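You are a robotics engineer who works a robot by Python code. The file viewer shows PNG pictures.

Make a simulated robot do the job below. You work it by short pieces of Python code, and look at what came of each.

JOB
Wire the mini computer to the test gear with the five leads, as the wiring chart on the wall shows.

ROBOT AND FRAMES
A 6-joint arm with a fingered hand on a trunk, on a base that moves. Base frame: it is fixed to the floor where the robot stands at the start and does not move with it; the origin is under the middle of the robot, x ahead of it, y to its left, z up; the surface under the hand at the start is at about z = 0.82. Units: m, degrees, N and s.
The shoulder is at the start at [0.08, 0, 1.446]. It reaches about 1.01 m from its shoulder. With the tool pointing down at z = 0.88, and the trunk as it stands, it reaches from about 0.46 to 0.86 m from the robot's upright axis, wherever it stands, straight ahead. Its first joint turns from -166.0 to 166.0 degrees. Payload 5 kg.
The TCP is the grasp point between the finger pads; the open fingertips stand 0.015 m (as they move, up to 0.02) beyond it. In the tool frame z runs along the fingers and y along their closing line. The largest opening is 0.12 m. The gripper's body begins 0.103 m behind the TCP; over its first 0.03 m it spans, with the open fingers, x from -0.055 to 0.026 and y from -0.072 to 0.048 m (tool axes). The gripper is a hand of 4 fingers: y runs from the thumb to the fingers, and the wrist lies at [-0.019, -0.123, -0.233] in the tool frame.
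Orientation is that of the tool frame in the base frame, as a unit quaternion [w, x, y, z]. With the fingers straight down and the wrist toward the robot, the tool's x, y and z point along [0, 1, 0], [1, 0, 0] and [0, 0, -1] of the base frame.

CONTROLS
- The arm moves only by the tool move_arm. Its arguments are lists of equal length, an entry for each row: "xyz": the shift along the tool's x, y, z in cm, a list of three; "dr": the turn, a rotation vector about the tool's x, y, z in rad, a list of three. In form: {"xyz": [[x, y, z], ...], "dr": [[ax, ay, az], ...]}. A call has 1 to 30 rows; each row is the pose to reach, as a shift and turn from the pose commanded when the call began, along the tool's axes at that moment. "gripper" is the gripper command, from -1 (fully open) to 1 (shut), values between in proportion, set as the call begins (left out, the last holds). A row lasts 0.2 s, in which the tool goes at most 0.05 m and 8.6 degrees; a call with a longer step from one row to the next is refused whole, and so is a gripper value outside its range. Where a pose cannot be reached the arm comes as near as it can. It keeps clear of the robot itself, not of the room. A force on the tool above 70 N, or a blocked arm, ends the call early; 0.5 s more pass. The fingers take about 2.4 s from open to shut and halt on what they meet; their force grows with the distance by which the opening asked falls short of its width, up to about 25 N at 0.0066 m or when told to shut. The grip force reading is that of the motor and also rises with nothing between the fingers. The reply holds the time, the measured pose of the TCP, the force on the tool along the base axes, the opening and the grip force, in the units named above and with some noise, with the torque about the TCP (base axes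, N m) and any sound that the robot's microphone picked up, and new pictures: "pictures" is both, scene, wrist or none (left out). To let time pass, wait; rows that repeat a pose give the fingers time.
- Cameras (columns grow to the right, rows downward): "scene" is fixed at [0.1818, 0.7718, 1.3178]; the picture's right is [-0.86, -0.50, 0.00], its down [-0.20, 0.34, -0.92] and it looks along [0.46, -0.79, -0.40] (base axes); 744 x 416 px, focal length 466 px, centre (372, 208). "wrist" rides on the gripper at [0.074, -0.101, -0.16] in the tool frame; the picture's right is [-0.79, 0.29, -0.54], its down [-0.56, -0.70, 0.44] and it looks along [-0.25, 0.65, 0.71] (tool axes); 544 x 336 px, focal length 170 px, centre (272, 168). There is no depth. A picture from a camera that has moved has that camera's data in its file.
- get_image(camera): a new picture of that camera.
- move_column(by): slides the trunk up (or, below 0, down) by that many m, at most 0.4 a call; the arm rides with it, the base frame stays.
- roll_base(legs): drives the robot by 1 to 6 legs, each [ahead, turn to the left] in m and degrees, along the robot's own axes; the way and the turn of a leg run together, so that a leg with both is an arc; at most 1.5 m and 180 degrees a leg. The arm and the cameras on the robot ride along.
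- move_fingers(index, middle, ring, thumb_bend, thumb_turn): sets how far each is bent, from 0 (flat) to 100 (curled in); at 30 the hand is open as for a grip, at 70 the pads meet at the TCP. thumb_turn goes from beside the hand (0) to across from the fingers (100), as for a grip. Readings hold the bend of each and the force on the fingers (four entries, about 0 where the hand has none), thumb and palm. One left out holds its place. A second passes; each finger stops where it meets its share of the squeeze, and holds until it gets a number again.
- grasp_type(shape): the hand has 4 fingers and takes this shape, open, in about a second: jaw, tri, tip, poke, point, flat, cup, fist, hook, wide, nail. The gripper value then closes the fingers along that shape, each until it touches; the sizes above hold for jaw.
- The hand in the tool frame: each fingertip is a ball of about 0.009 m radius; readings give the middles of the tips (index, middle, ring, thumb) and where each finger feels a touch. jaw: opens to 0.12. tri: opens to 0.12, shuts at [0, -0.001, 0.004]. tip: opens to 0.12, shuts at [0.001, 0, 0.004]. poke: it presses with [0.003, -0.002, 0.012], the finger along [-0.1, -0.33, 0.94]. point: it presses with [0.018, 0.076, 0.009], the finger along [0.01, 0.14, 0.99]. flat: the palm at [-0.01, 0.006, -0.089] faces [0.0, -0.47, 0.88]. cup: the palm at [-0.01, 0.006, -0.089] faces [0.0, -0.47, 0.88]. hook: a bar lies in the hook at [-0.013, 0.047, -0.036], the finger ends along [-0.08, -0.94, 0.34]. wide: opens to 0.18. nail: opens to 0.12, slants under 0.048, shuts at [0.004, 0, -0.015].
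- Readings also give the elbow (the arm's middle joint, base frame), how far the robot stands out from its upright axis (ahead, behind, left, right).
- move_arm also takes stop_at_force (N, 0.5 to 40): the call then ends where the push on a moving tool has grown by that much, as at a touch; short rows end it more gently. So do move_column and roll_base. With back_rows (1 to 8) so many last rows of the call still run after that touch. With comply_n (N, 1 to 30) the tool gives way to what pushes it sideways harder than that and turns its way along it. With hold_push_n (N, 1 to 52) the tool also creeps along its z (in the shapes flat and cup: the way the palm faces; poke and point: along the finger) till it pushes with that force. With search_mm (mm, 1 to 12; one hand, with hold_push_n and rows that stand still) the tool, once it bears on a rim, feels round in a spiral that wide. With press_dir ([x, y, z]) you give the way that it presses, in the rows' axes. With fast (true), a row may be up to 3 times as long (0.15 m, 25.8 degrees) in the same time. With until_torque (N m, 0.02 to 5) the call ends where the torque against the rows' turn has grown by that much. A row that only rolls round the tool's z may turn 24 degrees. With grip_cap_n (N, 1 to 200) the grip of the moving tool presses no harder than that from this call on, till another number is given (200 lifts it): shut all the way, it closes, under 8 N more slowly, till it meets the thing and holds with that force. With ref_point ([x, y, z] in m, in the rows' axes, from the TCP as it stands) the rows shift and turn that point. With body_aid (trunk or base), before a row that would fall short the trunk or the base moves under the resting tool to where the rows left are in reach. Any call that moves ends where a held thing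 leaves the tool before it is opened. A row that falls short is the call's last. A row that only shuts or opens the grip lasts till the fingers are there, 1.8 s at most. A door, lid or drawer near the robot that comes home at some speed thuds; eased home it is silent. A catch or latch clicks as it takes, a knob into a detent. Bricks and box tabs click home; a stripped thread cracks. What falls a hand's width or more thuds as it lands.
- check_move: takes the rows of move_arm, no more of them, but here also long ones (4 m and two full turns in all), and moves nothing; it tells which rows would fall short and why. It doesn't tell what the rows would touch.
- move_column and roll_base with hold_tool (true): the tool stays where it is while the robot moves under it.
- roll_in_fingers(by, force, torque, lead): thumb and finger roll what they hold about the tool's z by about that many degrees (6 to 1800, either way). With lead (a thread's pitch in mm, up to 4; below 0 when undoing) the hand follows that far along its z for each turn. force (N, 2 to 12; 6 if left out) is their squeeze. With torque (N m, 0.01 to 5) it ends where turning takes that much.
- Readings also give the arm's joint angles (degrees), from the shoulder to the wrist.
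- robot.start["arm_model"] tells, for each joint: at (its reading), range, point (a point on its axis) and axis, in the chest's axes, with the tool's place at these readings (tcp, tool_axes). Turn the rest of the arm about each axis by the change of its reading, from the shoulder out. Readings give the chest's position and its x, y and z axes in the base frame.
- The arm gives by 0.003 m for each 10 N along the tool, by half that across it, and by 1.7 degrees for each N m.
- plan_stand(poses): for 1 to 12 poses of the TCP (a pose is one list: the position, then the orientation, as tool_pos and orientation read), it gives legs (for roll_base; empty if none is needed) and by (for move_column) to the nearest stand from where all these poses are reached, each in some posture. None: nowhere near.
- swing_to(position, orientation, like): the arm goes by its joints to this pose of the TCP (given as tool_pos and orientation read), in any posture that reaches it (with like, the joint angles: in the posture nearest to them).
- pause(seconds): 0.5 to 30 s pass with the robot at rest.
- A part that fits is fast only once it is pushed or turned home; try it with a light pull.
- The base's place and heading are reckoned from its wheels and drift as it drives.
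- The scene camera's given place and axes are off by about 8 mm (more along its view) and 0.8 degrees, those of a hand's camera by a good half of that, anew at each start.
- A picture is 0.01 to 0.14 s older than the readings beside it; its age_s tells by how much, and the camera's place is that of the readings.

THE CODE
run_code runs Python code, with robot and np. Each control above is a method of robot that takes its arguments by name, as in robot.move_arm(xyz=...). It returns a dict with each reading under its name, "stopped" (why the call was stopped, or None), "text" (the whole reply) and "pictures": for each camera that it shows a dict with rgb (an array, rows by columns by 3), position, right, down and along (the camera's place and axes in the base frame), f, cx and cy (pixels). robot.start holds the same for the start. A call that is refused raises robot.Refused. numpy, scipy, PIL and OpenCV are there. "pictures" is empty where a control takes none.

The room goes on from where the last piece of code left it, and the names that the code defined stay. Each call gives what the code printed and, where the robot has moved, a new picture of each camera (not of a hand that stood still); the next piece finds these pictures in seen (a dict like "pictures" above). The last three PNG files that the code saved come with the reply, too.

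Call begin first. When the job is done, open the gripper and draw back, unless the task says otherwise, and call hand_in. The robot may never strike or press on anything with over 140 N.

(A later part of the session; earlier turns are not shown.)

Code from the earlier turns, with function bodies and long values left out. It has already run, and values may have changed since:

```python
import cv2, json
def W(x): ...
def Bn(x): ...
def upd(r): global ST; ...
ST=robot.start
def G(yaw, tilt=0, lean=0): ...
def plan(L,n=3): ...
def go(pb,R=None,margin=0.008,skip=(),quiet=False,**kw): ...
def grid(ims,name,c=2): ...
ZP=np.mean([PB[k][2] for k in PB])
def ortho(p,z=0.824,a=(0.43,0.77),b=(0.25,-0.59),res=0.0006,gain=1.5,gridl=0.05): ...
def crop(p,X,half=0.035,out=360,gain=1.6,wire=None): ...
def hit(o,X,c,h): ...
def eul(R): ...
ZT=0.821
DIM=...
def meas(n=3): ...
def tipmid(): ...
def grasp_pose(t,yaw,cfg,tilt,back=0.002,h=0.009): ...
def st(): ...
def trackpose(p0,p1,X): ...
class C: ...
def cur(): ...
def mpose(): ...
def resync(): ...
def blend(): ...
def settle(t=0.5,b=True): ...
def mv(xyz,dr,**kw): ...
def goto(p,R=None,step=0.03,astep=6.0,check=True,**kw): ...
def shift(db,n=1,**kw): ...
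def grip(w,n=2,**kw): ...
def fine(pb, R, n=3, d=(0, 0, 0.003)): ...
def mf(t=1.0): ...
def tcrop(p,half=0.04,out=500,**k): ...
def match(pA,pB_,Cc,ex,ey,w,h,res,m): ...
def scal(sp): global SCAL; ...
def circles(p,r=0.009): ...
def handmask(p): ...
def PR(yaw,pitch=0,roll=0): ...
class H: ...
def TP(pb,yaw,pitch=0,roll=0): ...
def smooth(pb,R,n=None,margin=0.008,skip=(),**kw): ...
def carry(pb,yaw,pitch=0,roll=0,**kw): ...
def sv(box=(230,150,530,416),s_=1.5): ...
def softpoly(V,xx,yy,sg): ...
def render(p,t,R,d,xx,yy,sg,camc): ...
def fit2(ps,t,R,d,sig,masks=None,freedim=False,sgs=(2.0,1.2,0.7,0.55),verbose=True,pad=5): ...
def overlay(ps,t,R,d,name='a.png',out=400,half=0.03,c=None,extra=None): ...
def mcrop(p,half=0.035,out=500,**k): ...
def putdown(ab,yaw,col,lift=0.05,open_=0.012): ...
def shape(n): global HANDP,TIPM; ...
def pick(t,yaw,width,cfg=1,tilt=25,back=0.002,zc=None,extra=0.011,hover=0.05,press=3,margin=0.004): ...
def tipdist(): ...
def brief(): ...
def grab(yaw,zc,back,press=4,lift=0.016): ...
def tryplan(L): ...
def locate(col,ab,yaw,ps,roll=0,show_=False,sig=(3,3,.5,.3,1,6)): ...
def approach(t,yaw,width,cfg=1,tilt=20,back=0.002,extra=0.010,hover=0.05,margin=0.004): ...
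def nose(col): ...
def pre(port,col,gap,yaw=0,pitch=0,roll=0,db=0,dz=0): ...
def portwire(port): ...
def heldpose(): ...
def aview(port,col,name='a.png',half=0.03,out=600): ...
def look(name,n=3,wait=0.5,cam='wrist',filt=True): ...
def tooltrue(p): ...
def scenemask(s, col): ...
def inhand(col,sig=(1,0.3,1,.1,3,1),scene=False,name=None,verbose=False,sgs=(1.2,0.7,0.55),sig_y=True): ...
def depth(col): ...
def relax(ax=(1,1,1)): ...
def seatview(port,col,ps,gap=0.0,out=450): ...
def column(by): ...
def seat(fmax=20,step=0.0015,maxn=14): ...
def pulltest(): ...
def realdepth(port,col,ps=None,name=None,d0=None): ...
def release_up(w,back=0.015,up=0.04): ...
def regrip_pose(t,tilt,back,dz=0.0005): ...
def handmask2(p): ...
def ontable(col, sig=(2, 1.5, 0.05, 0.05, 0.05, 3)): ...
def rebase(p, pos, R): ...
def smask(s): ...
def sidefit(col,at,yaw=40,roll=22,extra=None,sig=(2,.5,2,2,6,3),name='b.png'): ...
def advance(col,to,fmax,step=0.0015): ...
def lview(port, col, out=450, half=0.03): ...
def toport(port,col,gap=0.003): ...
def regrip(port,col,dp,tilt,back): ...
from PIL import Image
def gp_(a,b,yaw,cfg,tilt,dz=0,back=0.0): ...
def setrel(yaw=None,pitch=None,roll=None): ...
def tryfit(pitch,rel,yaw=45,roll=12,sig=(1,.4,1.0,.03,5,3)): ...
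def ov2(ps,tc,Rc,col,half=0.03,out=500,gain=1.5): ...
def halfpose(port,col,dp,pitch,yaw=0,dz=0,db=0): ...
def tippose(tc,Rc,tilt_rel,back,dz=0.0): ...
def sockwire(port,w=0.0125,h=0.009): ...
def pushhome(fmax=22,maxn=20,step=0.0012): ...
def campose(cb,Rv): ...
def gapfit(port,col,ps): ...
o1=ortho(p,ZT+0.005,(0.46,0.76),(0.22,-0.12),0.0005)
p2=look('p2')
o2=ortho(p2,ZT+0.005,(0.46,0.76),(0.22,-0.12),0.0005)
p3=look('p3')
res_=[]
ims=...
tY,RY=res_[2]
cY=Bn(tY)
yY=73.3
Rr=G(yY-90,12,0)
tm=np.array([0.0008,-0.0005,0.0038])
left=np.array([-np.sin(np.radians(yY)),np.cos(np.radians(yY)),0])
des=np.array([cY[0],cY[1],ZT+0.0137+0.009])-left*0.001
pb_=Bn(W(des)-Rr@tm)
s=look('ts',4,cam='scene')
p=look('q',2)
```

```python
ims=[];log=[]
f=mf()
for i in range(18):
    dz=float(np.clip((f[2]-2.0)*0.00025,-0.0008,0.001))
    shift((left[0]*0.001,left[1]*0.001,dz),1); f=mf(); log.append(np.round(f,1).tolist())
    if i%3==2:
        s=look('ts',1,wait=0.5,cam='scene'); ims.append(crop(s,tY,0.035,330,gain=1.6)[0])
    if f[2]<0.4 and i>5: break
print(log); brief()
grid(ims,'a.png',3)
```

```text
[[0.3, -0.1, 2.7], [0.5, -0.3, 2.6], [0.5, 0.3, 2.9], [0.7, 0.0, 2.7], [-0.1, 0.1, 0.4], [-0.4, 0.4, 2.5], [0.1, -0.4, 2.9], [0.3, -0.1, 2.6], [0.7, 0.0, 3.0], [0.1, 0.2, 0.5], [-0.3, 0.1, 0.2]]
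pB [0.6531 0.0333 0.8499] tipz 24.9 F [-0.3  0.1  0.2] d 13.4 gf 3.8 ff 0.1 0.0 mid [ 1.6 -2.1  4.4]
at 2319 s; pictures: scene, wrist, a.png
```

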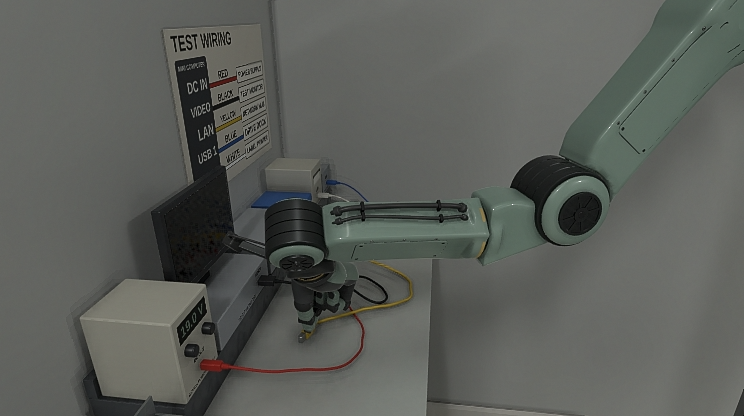

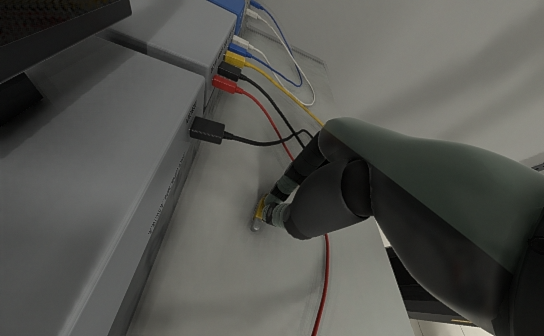

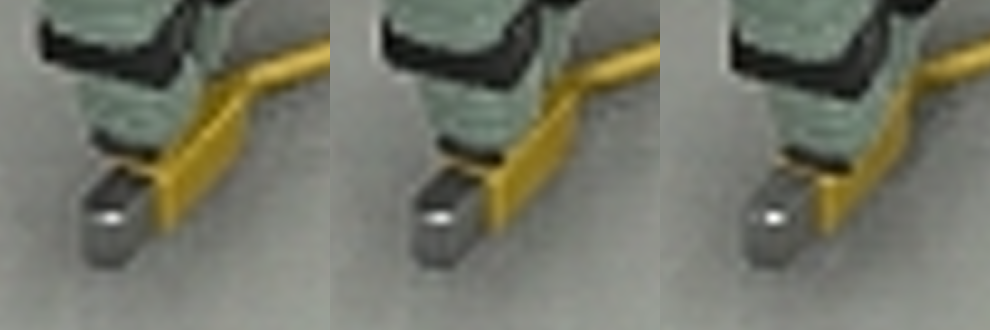

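```python
shift((0,0,0.05),4)
grip(0.036,3)
Rr=G(yY,10,0)
go((0.635,0.04,0.90),G(30,12,0),quiet=True)
ft=np.array(ST['fingertips'][0]); print(ft)
des=np.array([cY[0],cY[1],ZT+0.0105])-left*(0.00535+0.009+0.003)+np.array([np.cos(np.radians(yY)),np.sin(np.radians(yY)),0])*0.003
pb_=Bn(W(des)-Rr@ft)
plan([(pb_,Rr)],7)
go(pb_+np.array([0,0.01,0.05]),Rr,quiet=True)
p=look('q',2)
t2,R2,d=fit2([p],tY,RY,DIM['Y'],(1.5,.1,1.5,.1,.1,3),[handmask2(p)],sgs=(1.5,1,0.7,0.55)); print(Bn(t2),eul(R2))
go(pb_+np.array([0,0,0.016]),Rr,quiet=True,margin=0.003); settle(); print(mf())
fine(pb_,Rr,2,d=(0,0,0.005))
print(mf()); brief()
s=look('ts',4,cam='scene'); p=look('q',2)
grid(ov2([p,s],tY,RY,'Y',half=0.04,out=500,gain=1.6),'a.png',2)
```

```text
[0.0004 0.0274 0.0051]
[0.654 0.036 0.836] [-28.  10.   0.  94.  -6. -66.  26.] err 0.0 [(0.003, 'tips', 'table'), (0.012, 'thumb', 'table'), (0.018, 'index', 'table'), (0.039, 'curled', 'table'), (0.05, 'index', 'low'), (0.05, 'index', 'rail'), (0.057, 'curled', 'rail')]
fit rms 0.51 dx [-0.4 -0.  -0.8  0.   0.  -1.6] sd [0.14 0.1  0.07 0.1  0.1  0.82]
[0.6624 0.0311 0.8252] [73.1963  1.8625 83.1573]
[-0.0943  0.1136  0.23  ]
[-0.0783 -0.087   0.15  ]
pB [0.6542 0.0359 0.8361] tipz 11.6 F [-0.1 -0.1  0.1] d 55.5 gf 0.0 ff 0.0 0.1 mid [ 0.4 -0.3  3.6]
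at 2333 s; pictures: scene, wrist, a.png
```

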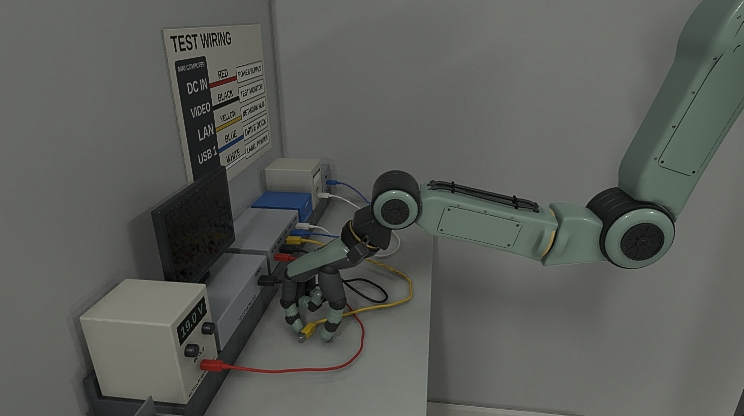

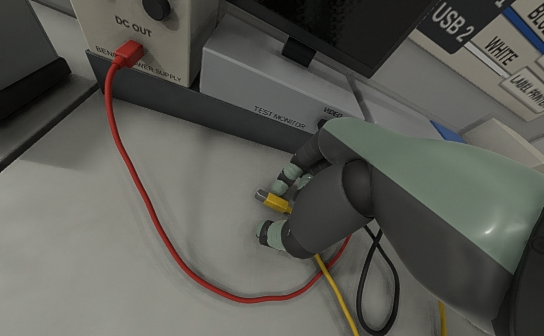

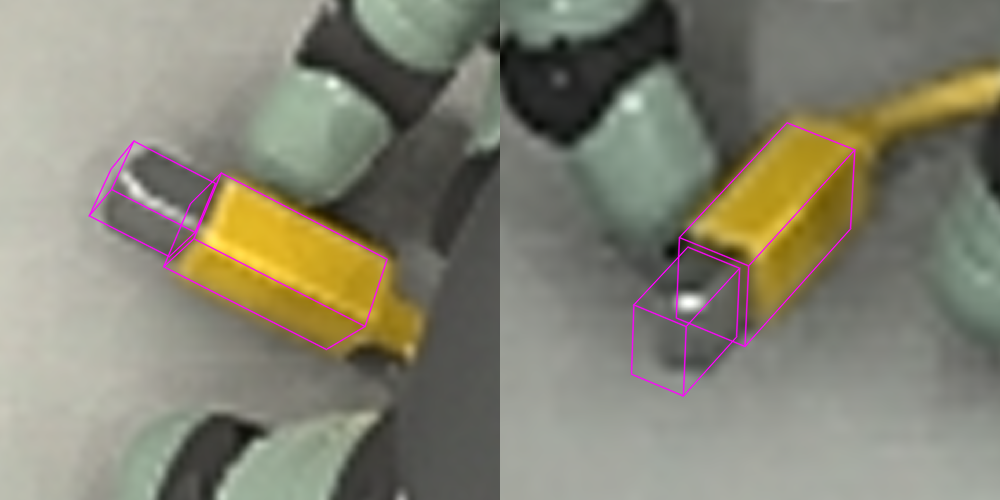

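```python
ims=[]
def snapc():
    s=look('ts',1,wait=0.5,cam='scene'); ims.append(crop(s,tY+W(left*0.006),0.035,330,gain=1.6)[0])
shift(tuple(left*0.004),3); snapc()
for i in range(5):
    shift(tuple(left*0.003+np.array([0,0,0.0013])),2); snapc()
print(mf()); brief()
grid(ims,'a.png',3)
```

```text
[0.0228 0.1633 0.22  ]
pB [0.6358 0.0423 0.8431] tipz 18.5 F [0.  0.2 0.2] d 55.5 gf 0.0 ff 0.1 0.0 mid [ 0.4 -0.3  3.6]
at 2342 s; pictures: scene, wrist, a.png
```

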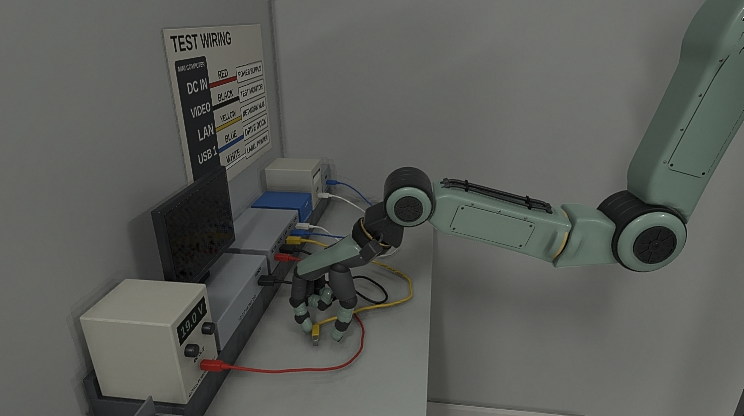

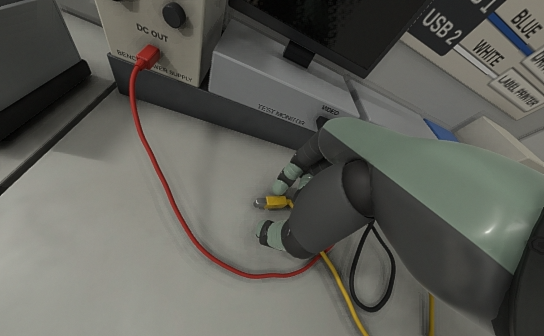

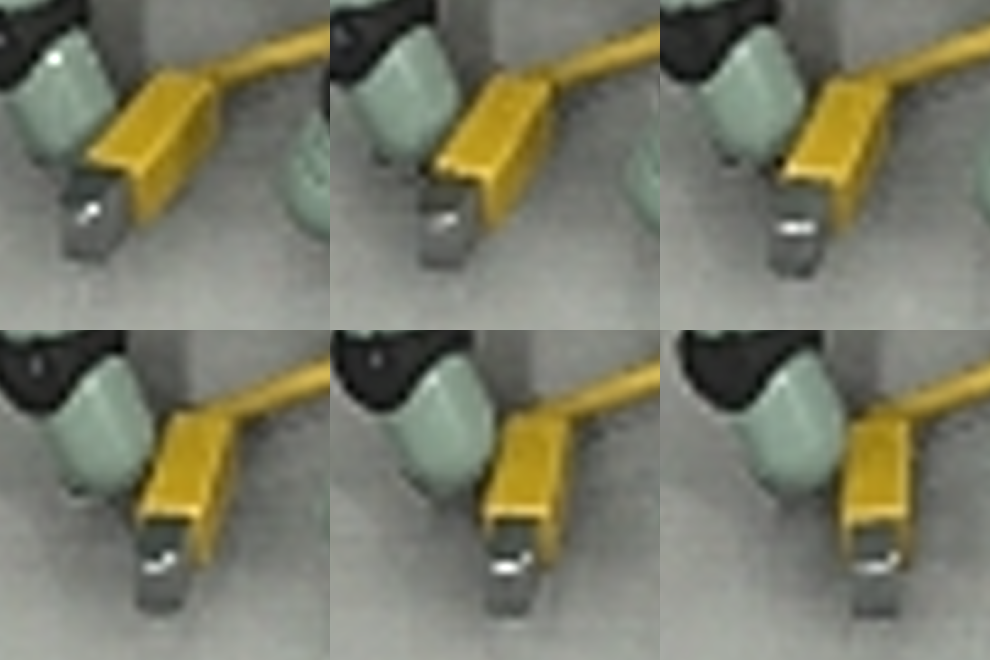

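```python
shift((0,0.0,0.03),3)
go((0.62,0.01,0.89),G(80,25,0),quiet=True)
p=look('q',3); s=look('ts',4,cam='scene')
t0=W(np.array([0.647,0.031,0.8278])); R0=PR(100,0,90)
tY,RY,d=fit2([p,s],t0,R0,DIM['Y'],(3,.5,3,1,1,8),[handmask2(p),smask(s)],sgs=(2,1.5,1,0.7,0.55)); cY=Bn(tY); print(cY,eul(RY))
grid(ov2([p,s],tY,RY,'Y',half=0.035,out=450,gain=1.6),'a.png',2)
```

```text
fit rms 0.44 dx [ 4.3  0.3  1.5 -4.8  2.9 -3.9] sd [0.09 0.16 0.09 0.48 0.31 0.64]
[0.6477 0.0355 0.8281] [102.7047   4.0281  85.259 ]
at 2345 s; pictures: scene, wrist, a.png
```

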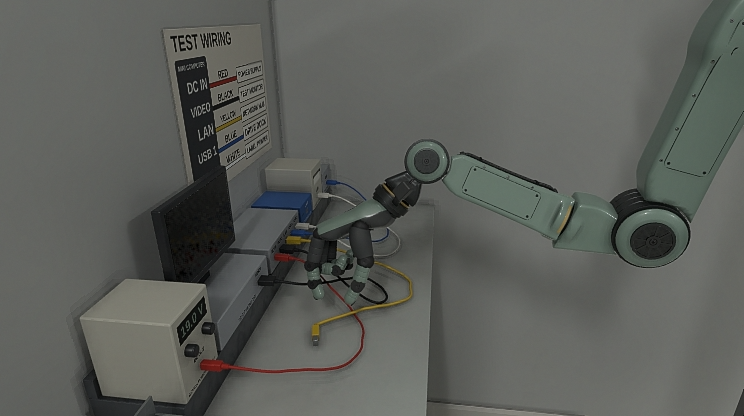

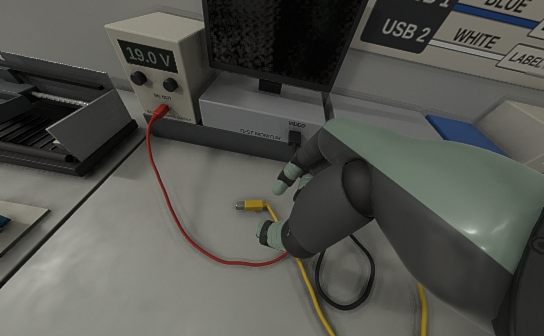

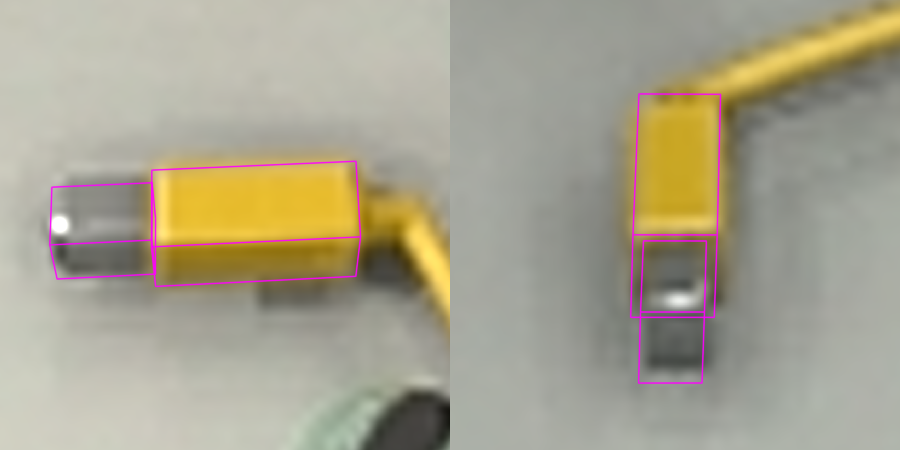

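```python
yY=102.7
left=np.array([-np.sin(np.radians(yY)),np.cos(np.radians(yY)),0]); fwd=np.array([np.cos(np.radians(yY)),np.sin(np.radians(yY)),0])
Rr=G(88,28,0)
ft=np.array(ST['fingertips'][0]); print(ft)
des=np.array([cY[0],cY[1],ZT+0.0137+0.009])+left*0.002-fwd*0.002
pb_=Bn(W(des)-Rr@ft)
plan([(pb_,Rr)],7)
go(pb_+np.array([0,0.0,0.03]),Rr,quiet=True)
go(pb_+np.array([0,0,0.012]),Rr,quiet=True,margin=0.004); settle()
fine(pb_+np.array([0,0,0.004]),Rr,2,d=(0,0,0.004))
for i in range(12):
    shift((0,0,-0.0007),1); f=mf(); print(np.round(f,1),end=' ')
    if f[2]>1.0: break
brief()
s=look('ts',4,cam='scene'); p=look('q',2)
grid(ov2([p,s],tY,RY,'Y',half=0.04,out=500,gain=1.6),'a.png',2)
```

```text
[0.0004 0.0274 0.0051]
[0.619 0.031 0.848] [-14.   6.   0.  95.  29. -66.   0.] err 0.0 [(0.014, 'tips', 'table'), (0.023, 'thumb', 'table'), (0.03, 'index', 'table'), (0.04, 'curled', 'table'), (0.081, 'palm', 'table'), (0.084, 'index', 'low'), (0.085, 'index', 'rail')]
[-0.2 -0.1 -0.1] [-0.2  0.2  0.2] [ 0.  -0.1 -0.4] [0.2 0.2 0.1] [-0.3 -0.   1.5] pB [0.6184 0.0311 0.8484] tipz 24.1 F [-0.3 -0.   1.5] d 55.4 gf 0.0 ff 1.2 0.0 mid [ 0.  -0.3  3.7]
at 2358 s; pictures: scene, wrist, a.png
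```

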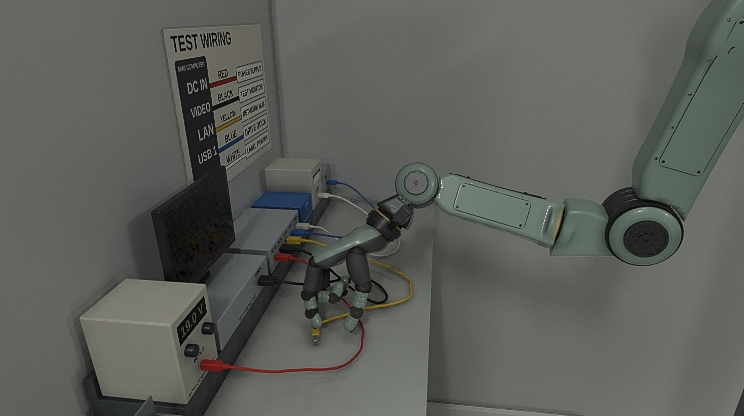

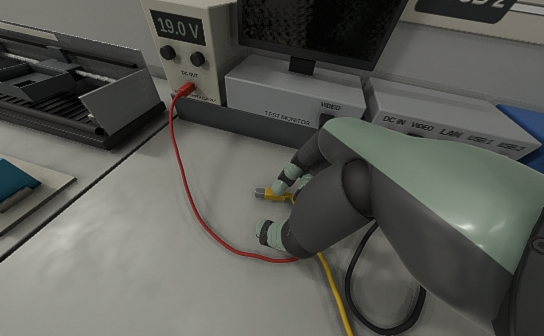

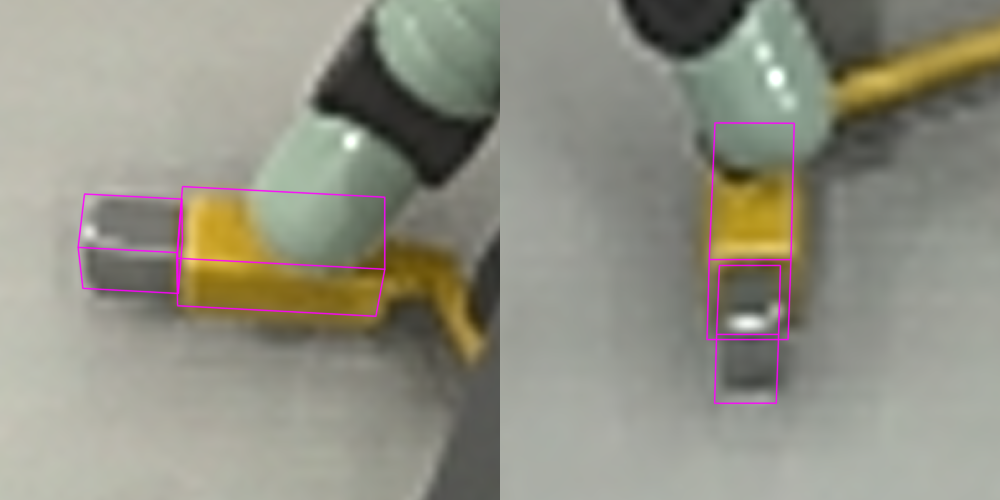

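```python
ims=[];log=[]
f=mf()
for i in range(14):
    dz=float(np.clip((f[2]-2.2)*0.00025,-0.0006,0.001))
    shift((left[0]*0.001,left[1]*0.001,dz),1); f=mf(); log.append(np.round(f,1).tolist()+[ST['finger forces'][0]])
    if i%3==1 or i==13:
        s=look('ts',1,wait=0.5,cam='scene'); ims.append(crop(s,tY+W(left*0.006),0.035,330,gain=1.6)[0])
print(log); brief()
grid(ims,'a.png',3)
```

```text
[[-0.1, -0.0, 0.6, 0.7], [0.7, 0.2, 2.8, 2.6], [-0.0, -0.1, 1.1, 0.1], [0.2, 0.4, -0.0, 0.0], [-0.2, 0.1, 0.1, 0.1], [-0.0, -0.1, -0.1, 0.1], [0.1, 0.1, -0.1, 0.0], [-0.2, 0.0, 0.1, 0.0], [-0.3, -0.0, -0.2, 0.1], [-0.1, 0.0, -0.2, 0.0], [0.3, -0.0, 0.1, 0.0], [-0.2, 0.2, -0.1, 0.0], [0.0, -0.0, -0.0, 0.1], [-0.1, -0.1, 0.2, 0.0]]
pB [0.605  0.0279 0.843 ] tipz 18.9 F [-0.2  0.1  0.1] d 55.3 gf 0.1 ff 0.1 0.0 mid [ 1.  -0.4  4. ]
at 2382 s; pictures: scene, wrist, a.png
```

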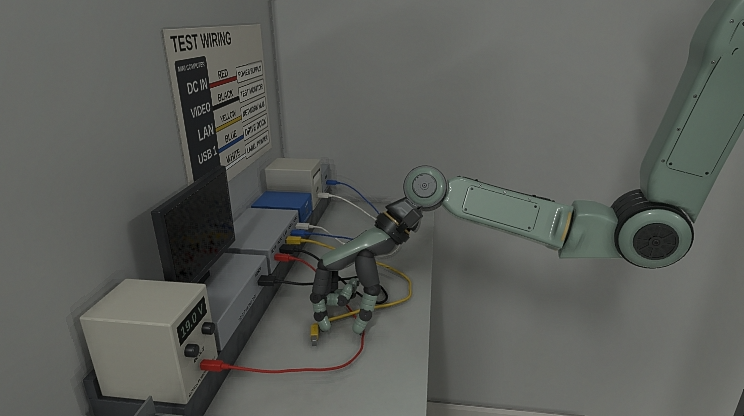

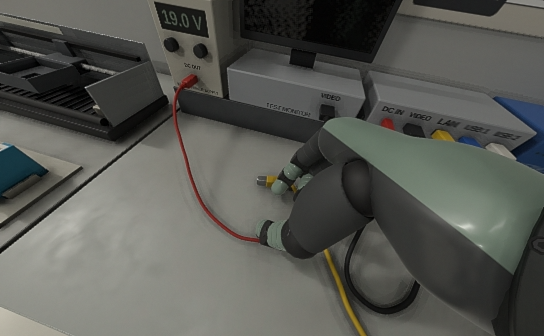

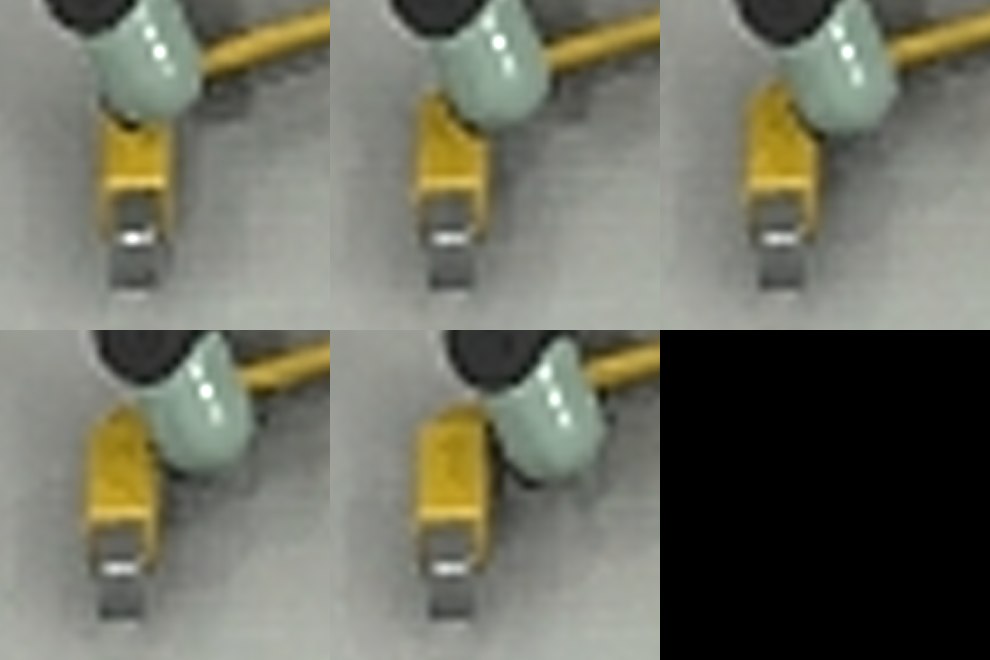

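```python
shift((0,0.0,0.035),3)
go((0.62,0.01,0.89),G(80,25,0),quiet=True)
grip(0.02,3)
p=look('q',3); s=look('ts',4,cam='scene')
t0=W(np.array([0.650,0.0355,0.8278])); R0=PR(101,0,90)
tY,RY,d=fit2([p,s],t0,R0,DIM['Y'],(3,.5,3,1,1,8),[handmask2(p),smask(s)],sgs=(2,1.5,1,0.7,0.55)); cY=Bn(tY); print(cY,eul(RY))
grid(ov2([p,s],tY,RY,'Y',half=0.035,out=450,gain=1.6),'a.png',2)
yY=eul(RY)[0]
tY=W(np.array([cY[0],cY[1],ZT+0.00685]))
for tilt in (30,36):
    q,R=tippose(tY,PR(yY,0,0),tilt,0.005,dz=0.0022)
    off=R.T@(tY-W(q)); Rrel=PR(yY,0,-90).T@R
    def hp(pb,y,pt,rl):
        Rh=PR(y,pt,rl)@Rrel; return Bn(W(np.array(pb))-Rh@off),Rh
    L=[(q,R),hp((0.63,0.02,0.93),70,0,-90),hp((0.62,-0.10,0.98),20,0,-90),hp((0.63,-0.24,0.98),0,0,-50),hp((0.66,-0.31,0.96),0,0,0),hp((0.70,-0.316,ZP),0,0,0),hp((0.745,-0.316,ZP),0,0,0)]
    print(tilt); plan(L,6)
```

```text
fit rms 0.44 dx [ 0.4 -0.3 -0.4 -4.7  2.  -2.2] sd [0.09 0.16 0.09 0.47 0.32 0.64]
[0.6495 0.0358 0.8275] [102.9175   2.2924  85.3203]
30
[0.652 0.029 0.833] [-11.  17.   0.  77.  40. -71. -20.] err 0.0 [(-0.0, 'tips', 'table'), (0.008, 'thumb', 'table'), (0.015, 'index', 'table'), (0.024, 'curled', 'table'), (0.034, 'palm', 'low'), (0.037, 'curled', 'rail')]
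[0.628 0.013 0.935] [-16.   5.   0. 111.  15. -72.  26.] err 0.0 [(0.093, 'index', 'low'), (0.097, 'curled', 'low'), (0.099, 'tips', 'low'), (0.102, 'tips', 'table'), (0.11, 'thumb', 'table'), (0.112, 'tips', 'rail')]
[ 0.613 -0.103  0.985] [-21.   5.   0. 120. -25. -86.  72.] err 0.0 [(0.135, 'tips', 'low'), (0.143, 'index', 'low'), (0.152, 'tips', 'table'), (0.156, 'thumb', 'low'), (0.16, 'thumb', 'table'), (0.16, 'tips', 'rail')]
[ 0.622 -0.244  0.984] [   8.   21.    0.  104.   11. -104.   83.] err 0.0 [(0.127, 'tips', 'low'), (0.133, 'index', 'low'), (0.14, 'tips', 'table'), (0.145, 'index', 'table'), (0.146, 'curled', 'table'), (0.147, 'thumb', 'low')]
[ 0.652 -0.315  0.959] [ 25.  46.   0.  37.  51. -99.  74.] err 0.0 [(0.011, 'arm', 'side'), (0.017, 'wrist', 'side'), (0.044, 'cam', 'side'), (0.088, 'index', 'table'), (0.088, 'palm', 'side'), (0.09, 'curled', 'table')]
[ 0.692 -0.321  0.895] [ 23.  54.   0.  12.  50. -83.  63.] err 30.9 [(0.011, 'wrist', 'side'), (0.024, 'index', 'table'), (0.026, 'curled', 'table'), (0.026, 'palm', 'table'), (0.032, 'arm', 'side'), (0.038, 'cam', 'side')]
[ 0.737 -0.321  0.895] [ 20.  56.   0.  12.  51. -79.  66.] err 52.5 [(0.003, 'tips', 'low'), (0.003, 'tips', 'rail'), (0.007, 'index', 'rail'), (0.008, 'index', 'low'), (0.008, 'thumb', 'low'), (0.011, 'wrist', 'side')]
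36
[0.652 0.028 0.833] [ -9.  19.   0.  73.  46. -72. -21.] err 0.0 [(-0.0, 'tips', 'table'), (0.007, 'thumb', 'table'), (0.014, 'index', 'table'), (0.017, 'curled', 'table'), (0.032, 'palm', 'low'), (0.035, 'palm', 'rail')]
[0.628 0.012 0.935] [-13.   4.   0. 110.  22. -69.  24.] err 0.0 [(0.093, 'index', 'low'), (0.097, 'curled', 'low'), (0.099, 'tips', 'low'), (0.102, 'tips', 'table'), (0.109, 'thumb', 'table'), (0.112, 'tips', 'rail')]
[ 0.613 -0.103  0.985] [-20.   2.   0. 122. -23. -79.  76.] err 0.0 [(0.135, 'tips', 'low'), (0.144, 'index', 'low'), (0.152, 'tips', 'table'), (0.157, 'thumb', 'low'), (0.159, 'thumb', 'table'), (0.16, 'tips', 'rail')]
[ 0.622 -0.244  0.983] [  8.  17.   0. 107.  12. -99.  87.] err 0.0 [(0.127, 'tips', 'low'), (0.135, 'index', 'low'), (0.14, 'tips', 'table'), (0.141, 'curled', 'table'), (0.144, 'index', 'table'), (0.147, 'thumb', 'low')]
[ 0.652 -0.315  0.959] [ 25.  40.   0.  50.  52. -99.  83.] err 0.0 [(0.026, 'arm', 'side'), (0.033, 'wrist', 'side'), (0.047, 'cam', 'side'), (0.088, 'index', 'table'), (0.09, 'curled', 'table'), (0.09, 'palm', 'table')]
[ 0.692 -0.321  0.895] [ 23.  54.   0.  12.  53. -80.  66.] err 14.9 [(0.024, 'index', 'table'), (0.026, 'curled', 'table'), (0.026, 'palm', 'table'), (0.027, 'wrist', 'side'), (0.033, 'arm', 'side'), (0.041, 'cam', 'side')]
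[ 0.737 -0.321  0.895] [ 20.  55.   0.  12.  53. -76.  69.] err 36.4 [(0.003, 'tips', 'low'), (0.003, 'tips', 'rail'), (0.008, 'index', 'rail'), (0.009, 'thumb', 'low'), (0.01, 'index', 'low'), (0.024, 'index', 'table')]
at 2387 s; pictures: scene, wrist, a.png
```

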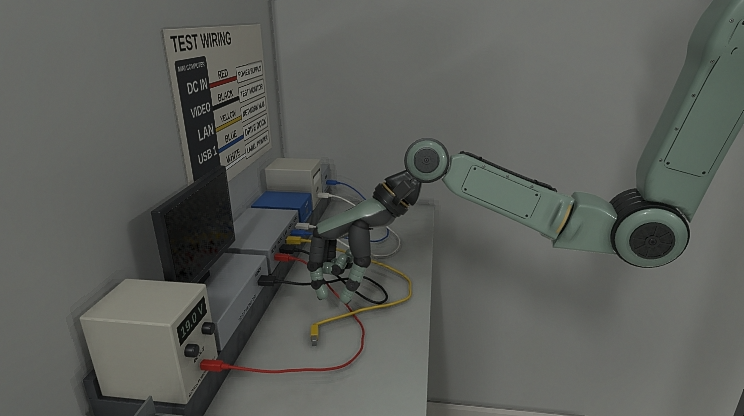

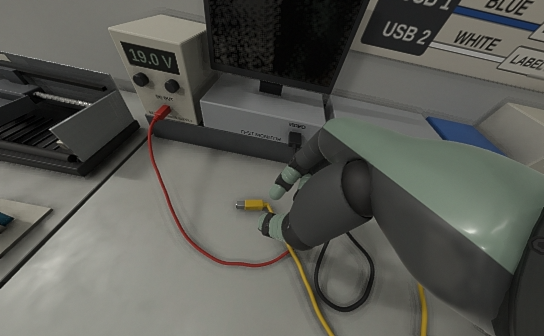

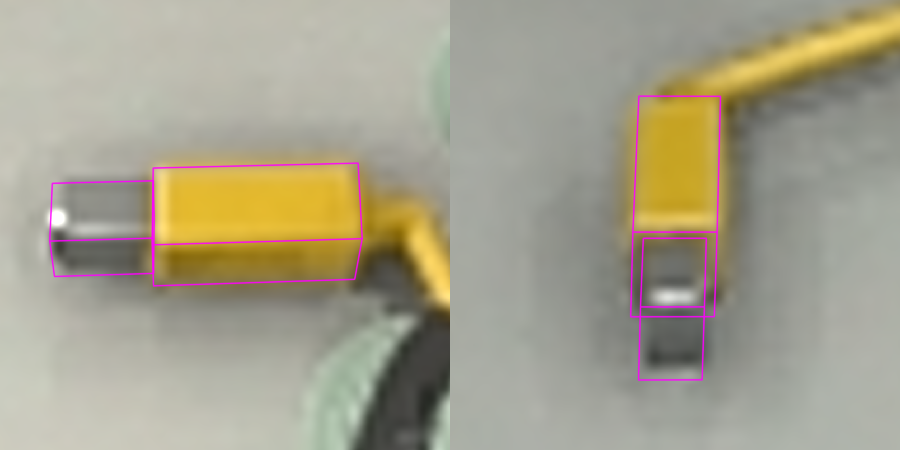

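```python
go((0.61,0.02,0.93),G(85,12,0),quiet=True)
shape('nail'); grip(0.02,3)
t=W(np.array([cY[0],cY[1],0.8278])); yaw=yY
plan([grasp_pose(t,yaw,1,10,0.003)],6)
approach(t,yaw,0.0107,cfg=1,tilt=10,back=0.003,extra=0.009,hover=0.04)
brief()
```

```text
[0.651 0.032 0.814] [-19.  13.   0.  85.  19. -65. -15.] err 0.0 [(-0.001, 'tips', 'table'), (0.002, 'index', 'table'), (0.003, 'thumb', 'table'), (0.017, 'curled', 'table'), (0.032, 'index', 'rail'), (0.033, 'index', 'low')]
pB [0.6513 0.0327 0.8205] tipz 15.9 F [-0.4  0.5  1.2] d 40.3 gf 0.1 ff 0.1 0.1 mid [  3.6  -0.  -16. ]
at 2398 s; pictures: scene, wrist
```

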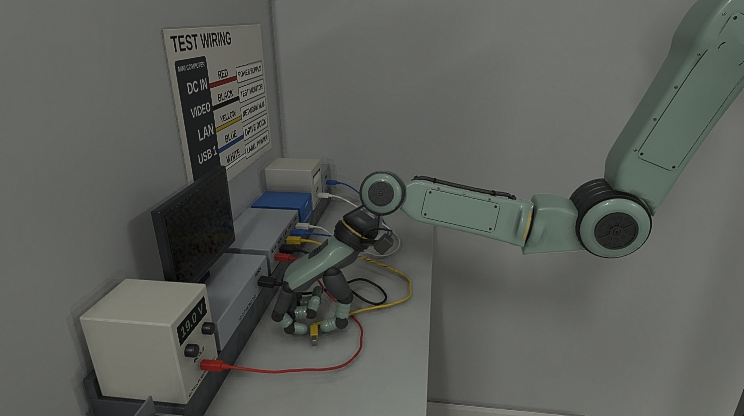

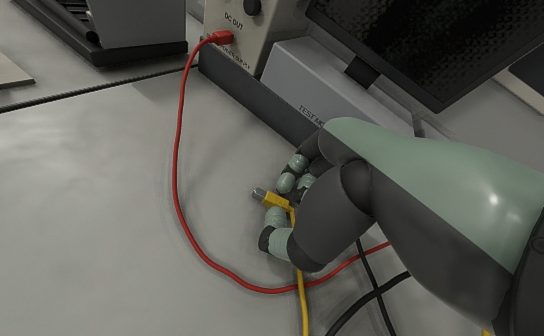

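```python
print(mf())
r=grab(yaw,0.8278,0.003,press=4)
grip(0,2,grip_cap_n=200)
shift((-0.005,0,0.02),3)
brief()
p=look('q',2); s=look('ts',3,cam='scene'); pos3,Rt3=p['tool']
grid(ov2([p,s],pos3+Rt3@H.off,Rt3@H.Rrel.T,'Ys',half=0.035,out=450,gain=1.6),'a.png',2)
```

```text
[-0.873  0.482  1.05 ]
touch
pB [0.6499 0.0309 0.8138] tipz 9.2 F [-0.2  0.2  1.2] d 40.3 gf 0.1 ff 0.0 0.1 mid [  3.6  -0.  -16. ]
pB [0.6501 0.0309 0.8134] tipz 8.8 F [-0.5  0.4  4. ] d 27.7 gf 5.1 ff 4.5 5.9 mid [  3.9  -1.4 -16. ]
pB [0.6501 0.0309 0.8134] tipz 9.1 F [-0.5  0.2  4.2] d 26.5 gf 9.8 ff 8.6 8.7 mid [  4.1  -2.  -16.2]
pB [0.6508 0.0304 0.8283] tipz 23.6 F [-0.9 -0.1 -0.3] d 25.8 gf 9.9 ff 7.7 7.7 mid [  4.   -2.4 -15.8]
pB [0.6458 0.0304 0.8483] tipz 43.1 F [ 0.2 -0.5 -0.2] d 24.5 gf 25.2 ff 22.8 22.8 mid [  3.3  -1.7 -15.5]
at 2410 s; pictures: scene, wrist, a.png
```

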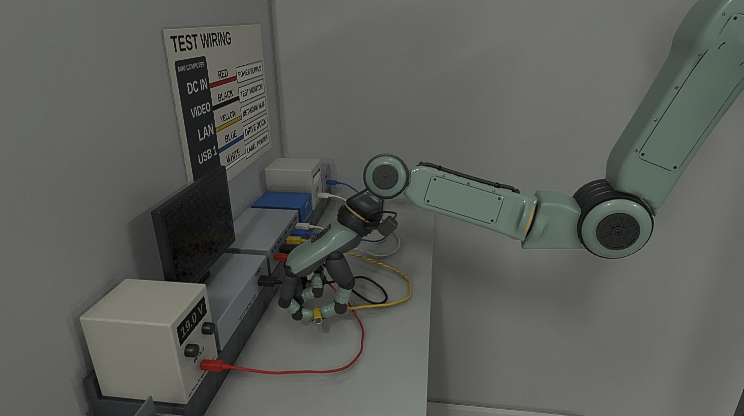

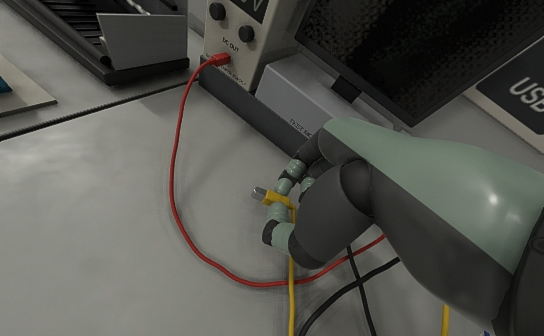

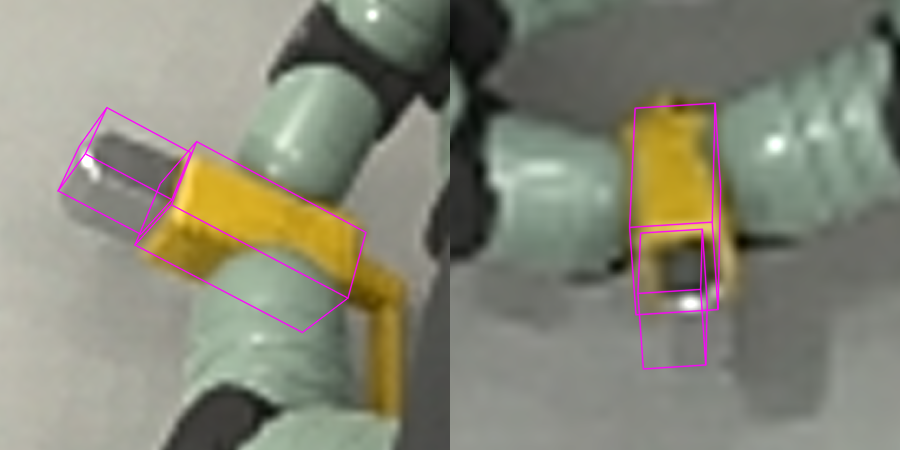

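```python
ims=[]
def snaps():
    s=look('ts',1,cam='scene'); ims.append(np.clip(cv2.resize(np.asarray(s['rgb'])[150:380,230:470],None,fx=1.8,fy=1.8)*1.4,0,255).astype(np.uint8))
for pb,y in (((0.64,0.02,0.93),70),((0.65,-0.05,0.99),30),((0.66,-0.15,1.01),10),((0.66,-0.24,1.01),0),((0.67,-0.33,0.99),-5),((0.68,-0.35,0.92),-10)):
    carry(pb,y,margin=0.006); f=mf(); print(pb,np.round(f,1)); snaps()
    if np.linalg.norm(f)>1.5: break
while len(ims)%3: ims.append(ims[-1]*0)
Image.fromarray(np.vstack([np.hstack(ims[i:i+3]) for i in range(0,len(ims),3)])).save('a.png')
```

```text
(0.64, 0.02, 0.93) [-0.3  0.   0. ]
(0.65, -0.05, 0.99) [ 0.4 -0.1 -0.4]
(0.66, -0.15, 1.01) [-0.1  0.1  0.1]
(0.66, -0.24, 1.01) [ 0.1  0.  -0.4]
(0.67, -0.33, 0.99) [ 0.  -0.1 -0.3]
(0.68, -0.35, 0.92) [-0.   0.5 -0.1]
at 2436 s; pictures: scene, wrist, a.png
```

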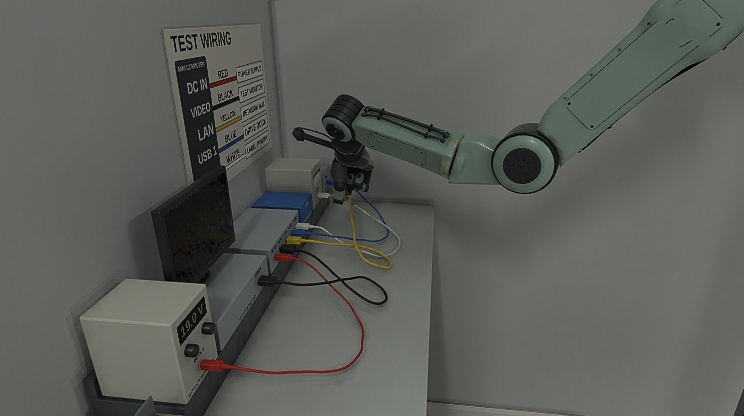

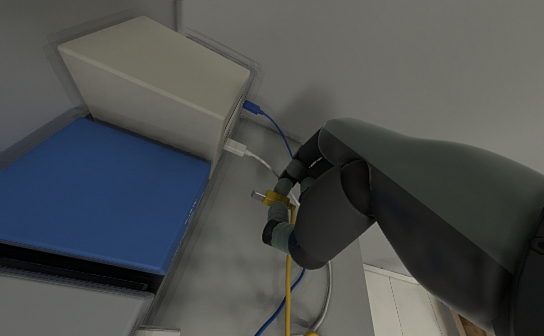

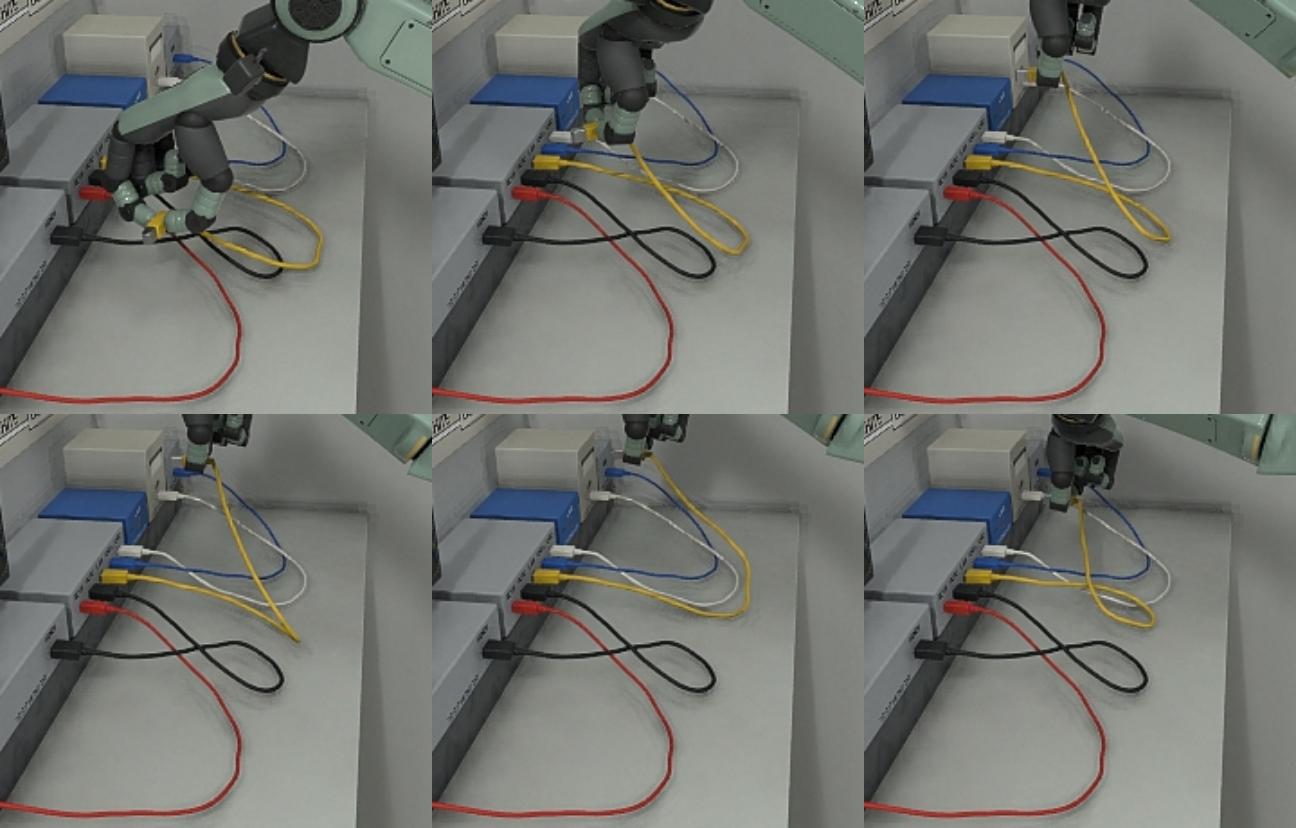

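```python
carry((0.685,-0.355,0.87),-35,margin=0.004); print(mf())
p=look('q',2); s=look('ts',3,cam='scene'); pos3,Rt3=p['tool']
ims=ov2([p,s],pos3+Rt3@H.off,Rt3@H.Rrel.T,'Ys',half=0.035,out=450,gain=1.6)
grid(ims,'a.png',2)
Rh=PR(-35,0,0)@H.Rrel
plan([(Bn(W(np.array([0.685,-0.355,0.828]))-Rh@H.off),Rh)],6)
```

```text
[-0.0103  0.2414 -0.08  ]
[ 0.68  -0.354  0.814] [ -5.  55.   0.  12. -39. -75. 125.] err 4.8 [(-0.001, 'tips', 'table'), (0.002, 'index', 'table'), (0.003, 'thumb', 'table'), (0.017, 'curled', 'table'), (0.032, 'thumb', 'rail'), (0.033, 'thumb', 'low')]
at 2441 s; pictures: scene, wrist, a.png
```

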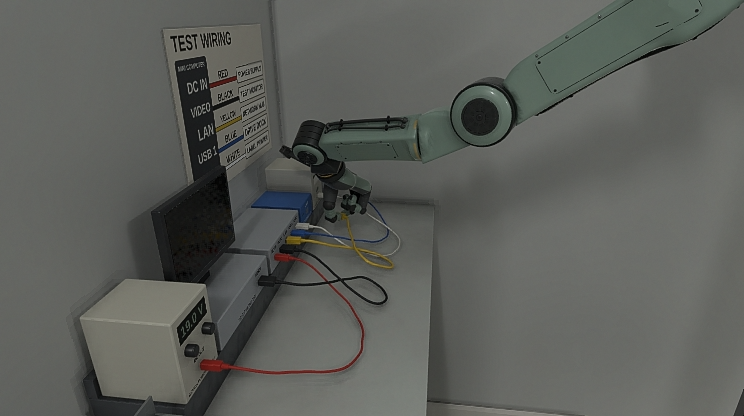

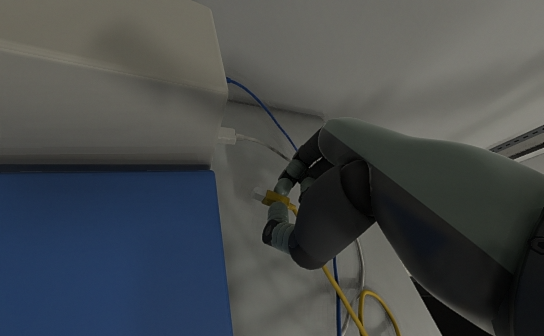

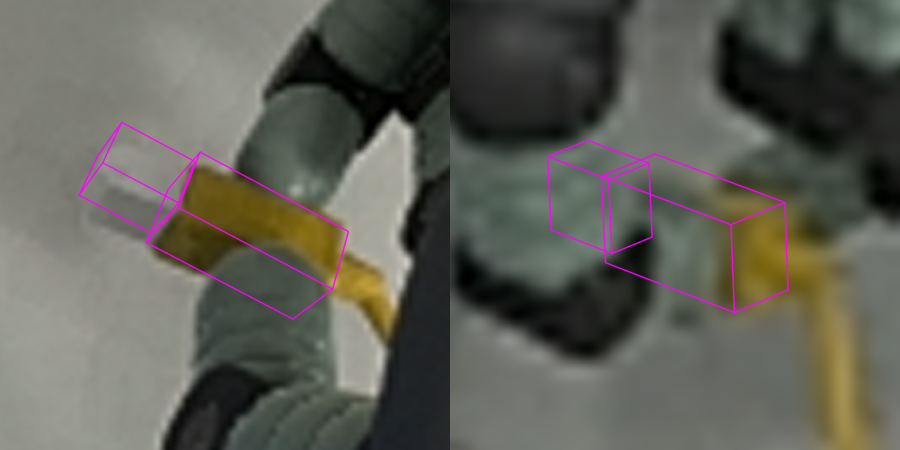

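```python
upd(robot.move_column(by=-0.10,hold_tool=True)); print(ST['stopped'],ST['chest position'])
settle(); resync(); brief()
putdown((0.685,-0.35),-35,'Ys',lift=0.045,open_=0.014)
brief()
shift((-0.02,0.005,0),2)
p=look('q',3); s=look('ts',4,cam='scene')
Image.fromarray(ortho(p,ZT+0.005,(0.56,0.78),(-0.2,-0.47),0.0004)).save('o.png')
```

```text
None [0.0005, 0.0002, 1.3149]
pB [ 0.68   -0.3546  0.8569] tipz 51.7 F [ 0.1 -0.2 -0.2] d 24.5 gf 25.4 ff 22.7 22.8 mid [  3.3  -1.7 -15.5]
touch [ 0.6831 -0.3494  0.8296]
pB [ 0.6784 -0.3487  0.8602] tipz 55.2 F [-0.1  0.   0.3] d 44.3 gf 0.0 ff 0.1 0.0 mid [  3.4  -0.6 -15.6]
at 2454 s; pictures: scene, wrist, o.png
```

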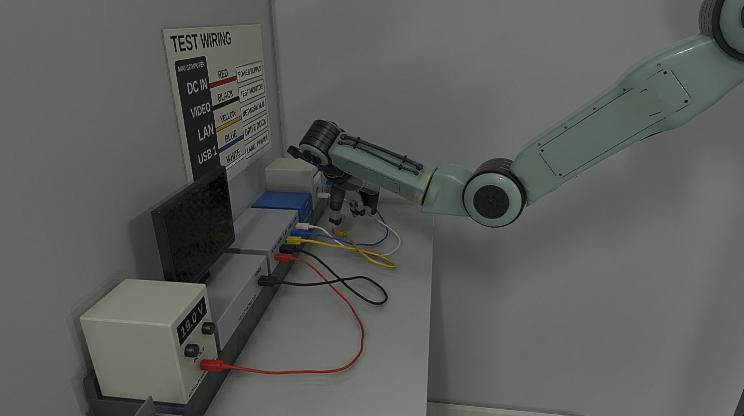

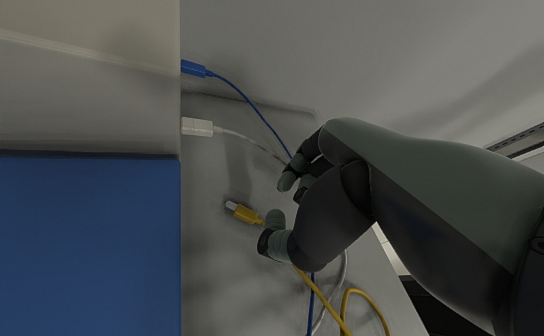

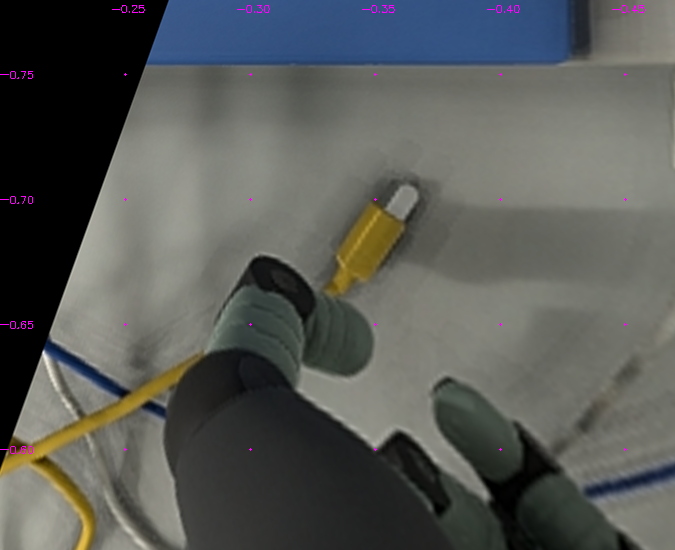

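```python
go((0.64,-0.37,0.88),G(-30,20,0),quiet=True)
p2=look('q',3)
go((0.62,-0.31,0.90),G(10,20,0),quiet=True)
p3=look('q',3); s=look('ts',5,cam='scene')
ims=[];res_=[]
for rl,z in ((0,0.8265),(90,0.828)):
    t0=W(np.array([0.683,-0.348,z])); R0=PR(-35,0,rl)
    t2,R2,d=fit2([p,p2,p3],t0,R0,DIM['Y'],(2,1,1,3,2,5),[handmask2(x) for x in (p,p2,p3)],sgs=(1.5,1,0.7,0.55))
    print(rl,Bn(t2),eul(R2)); res_.append((t2,R2))
    ims+=ov2([p,p2,p3,s],t2,R2,'Y',half=0.028,out=330,gain=1.8)
ims+=[crop(x,t2,0.028,330,gain=1.8)[0] for x in (p,p2,p3,s)]
grid(ims,'a.png',4)
```

```text
fit rms 0.5 dx [  0.8   2.1   1.8 -10.2   1.1   0.9] sd [0.04 0.06 0.16 0.33 0.43 0.14]
0 [ 0.6848 -0.3467  0.8283] [-34.2431   1.1666 -10.1925]
fit rms 0.48 dx [ 0.6  1.  -2.1 -2.2  0.2 -2.2] sd [0.04 0.15 0.05 0.22 0.13 0.34]
90 [ 0.6847 -0.3466  0.829 ] [-34.8021   2.2365  87.7719]
at 2458 s; pictures: scene, wrist, a.png
```

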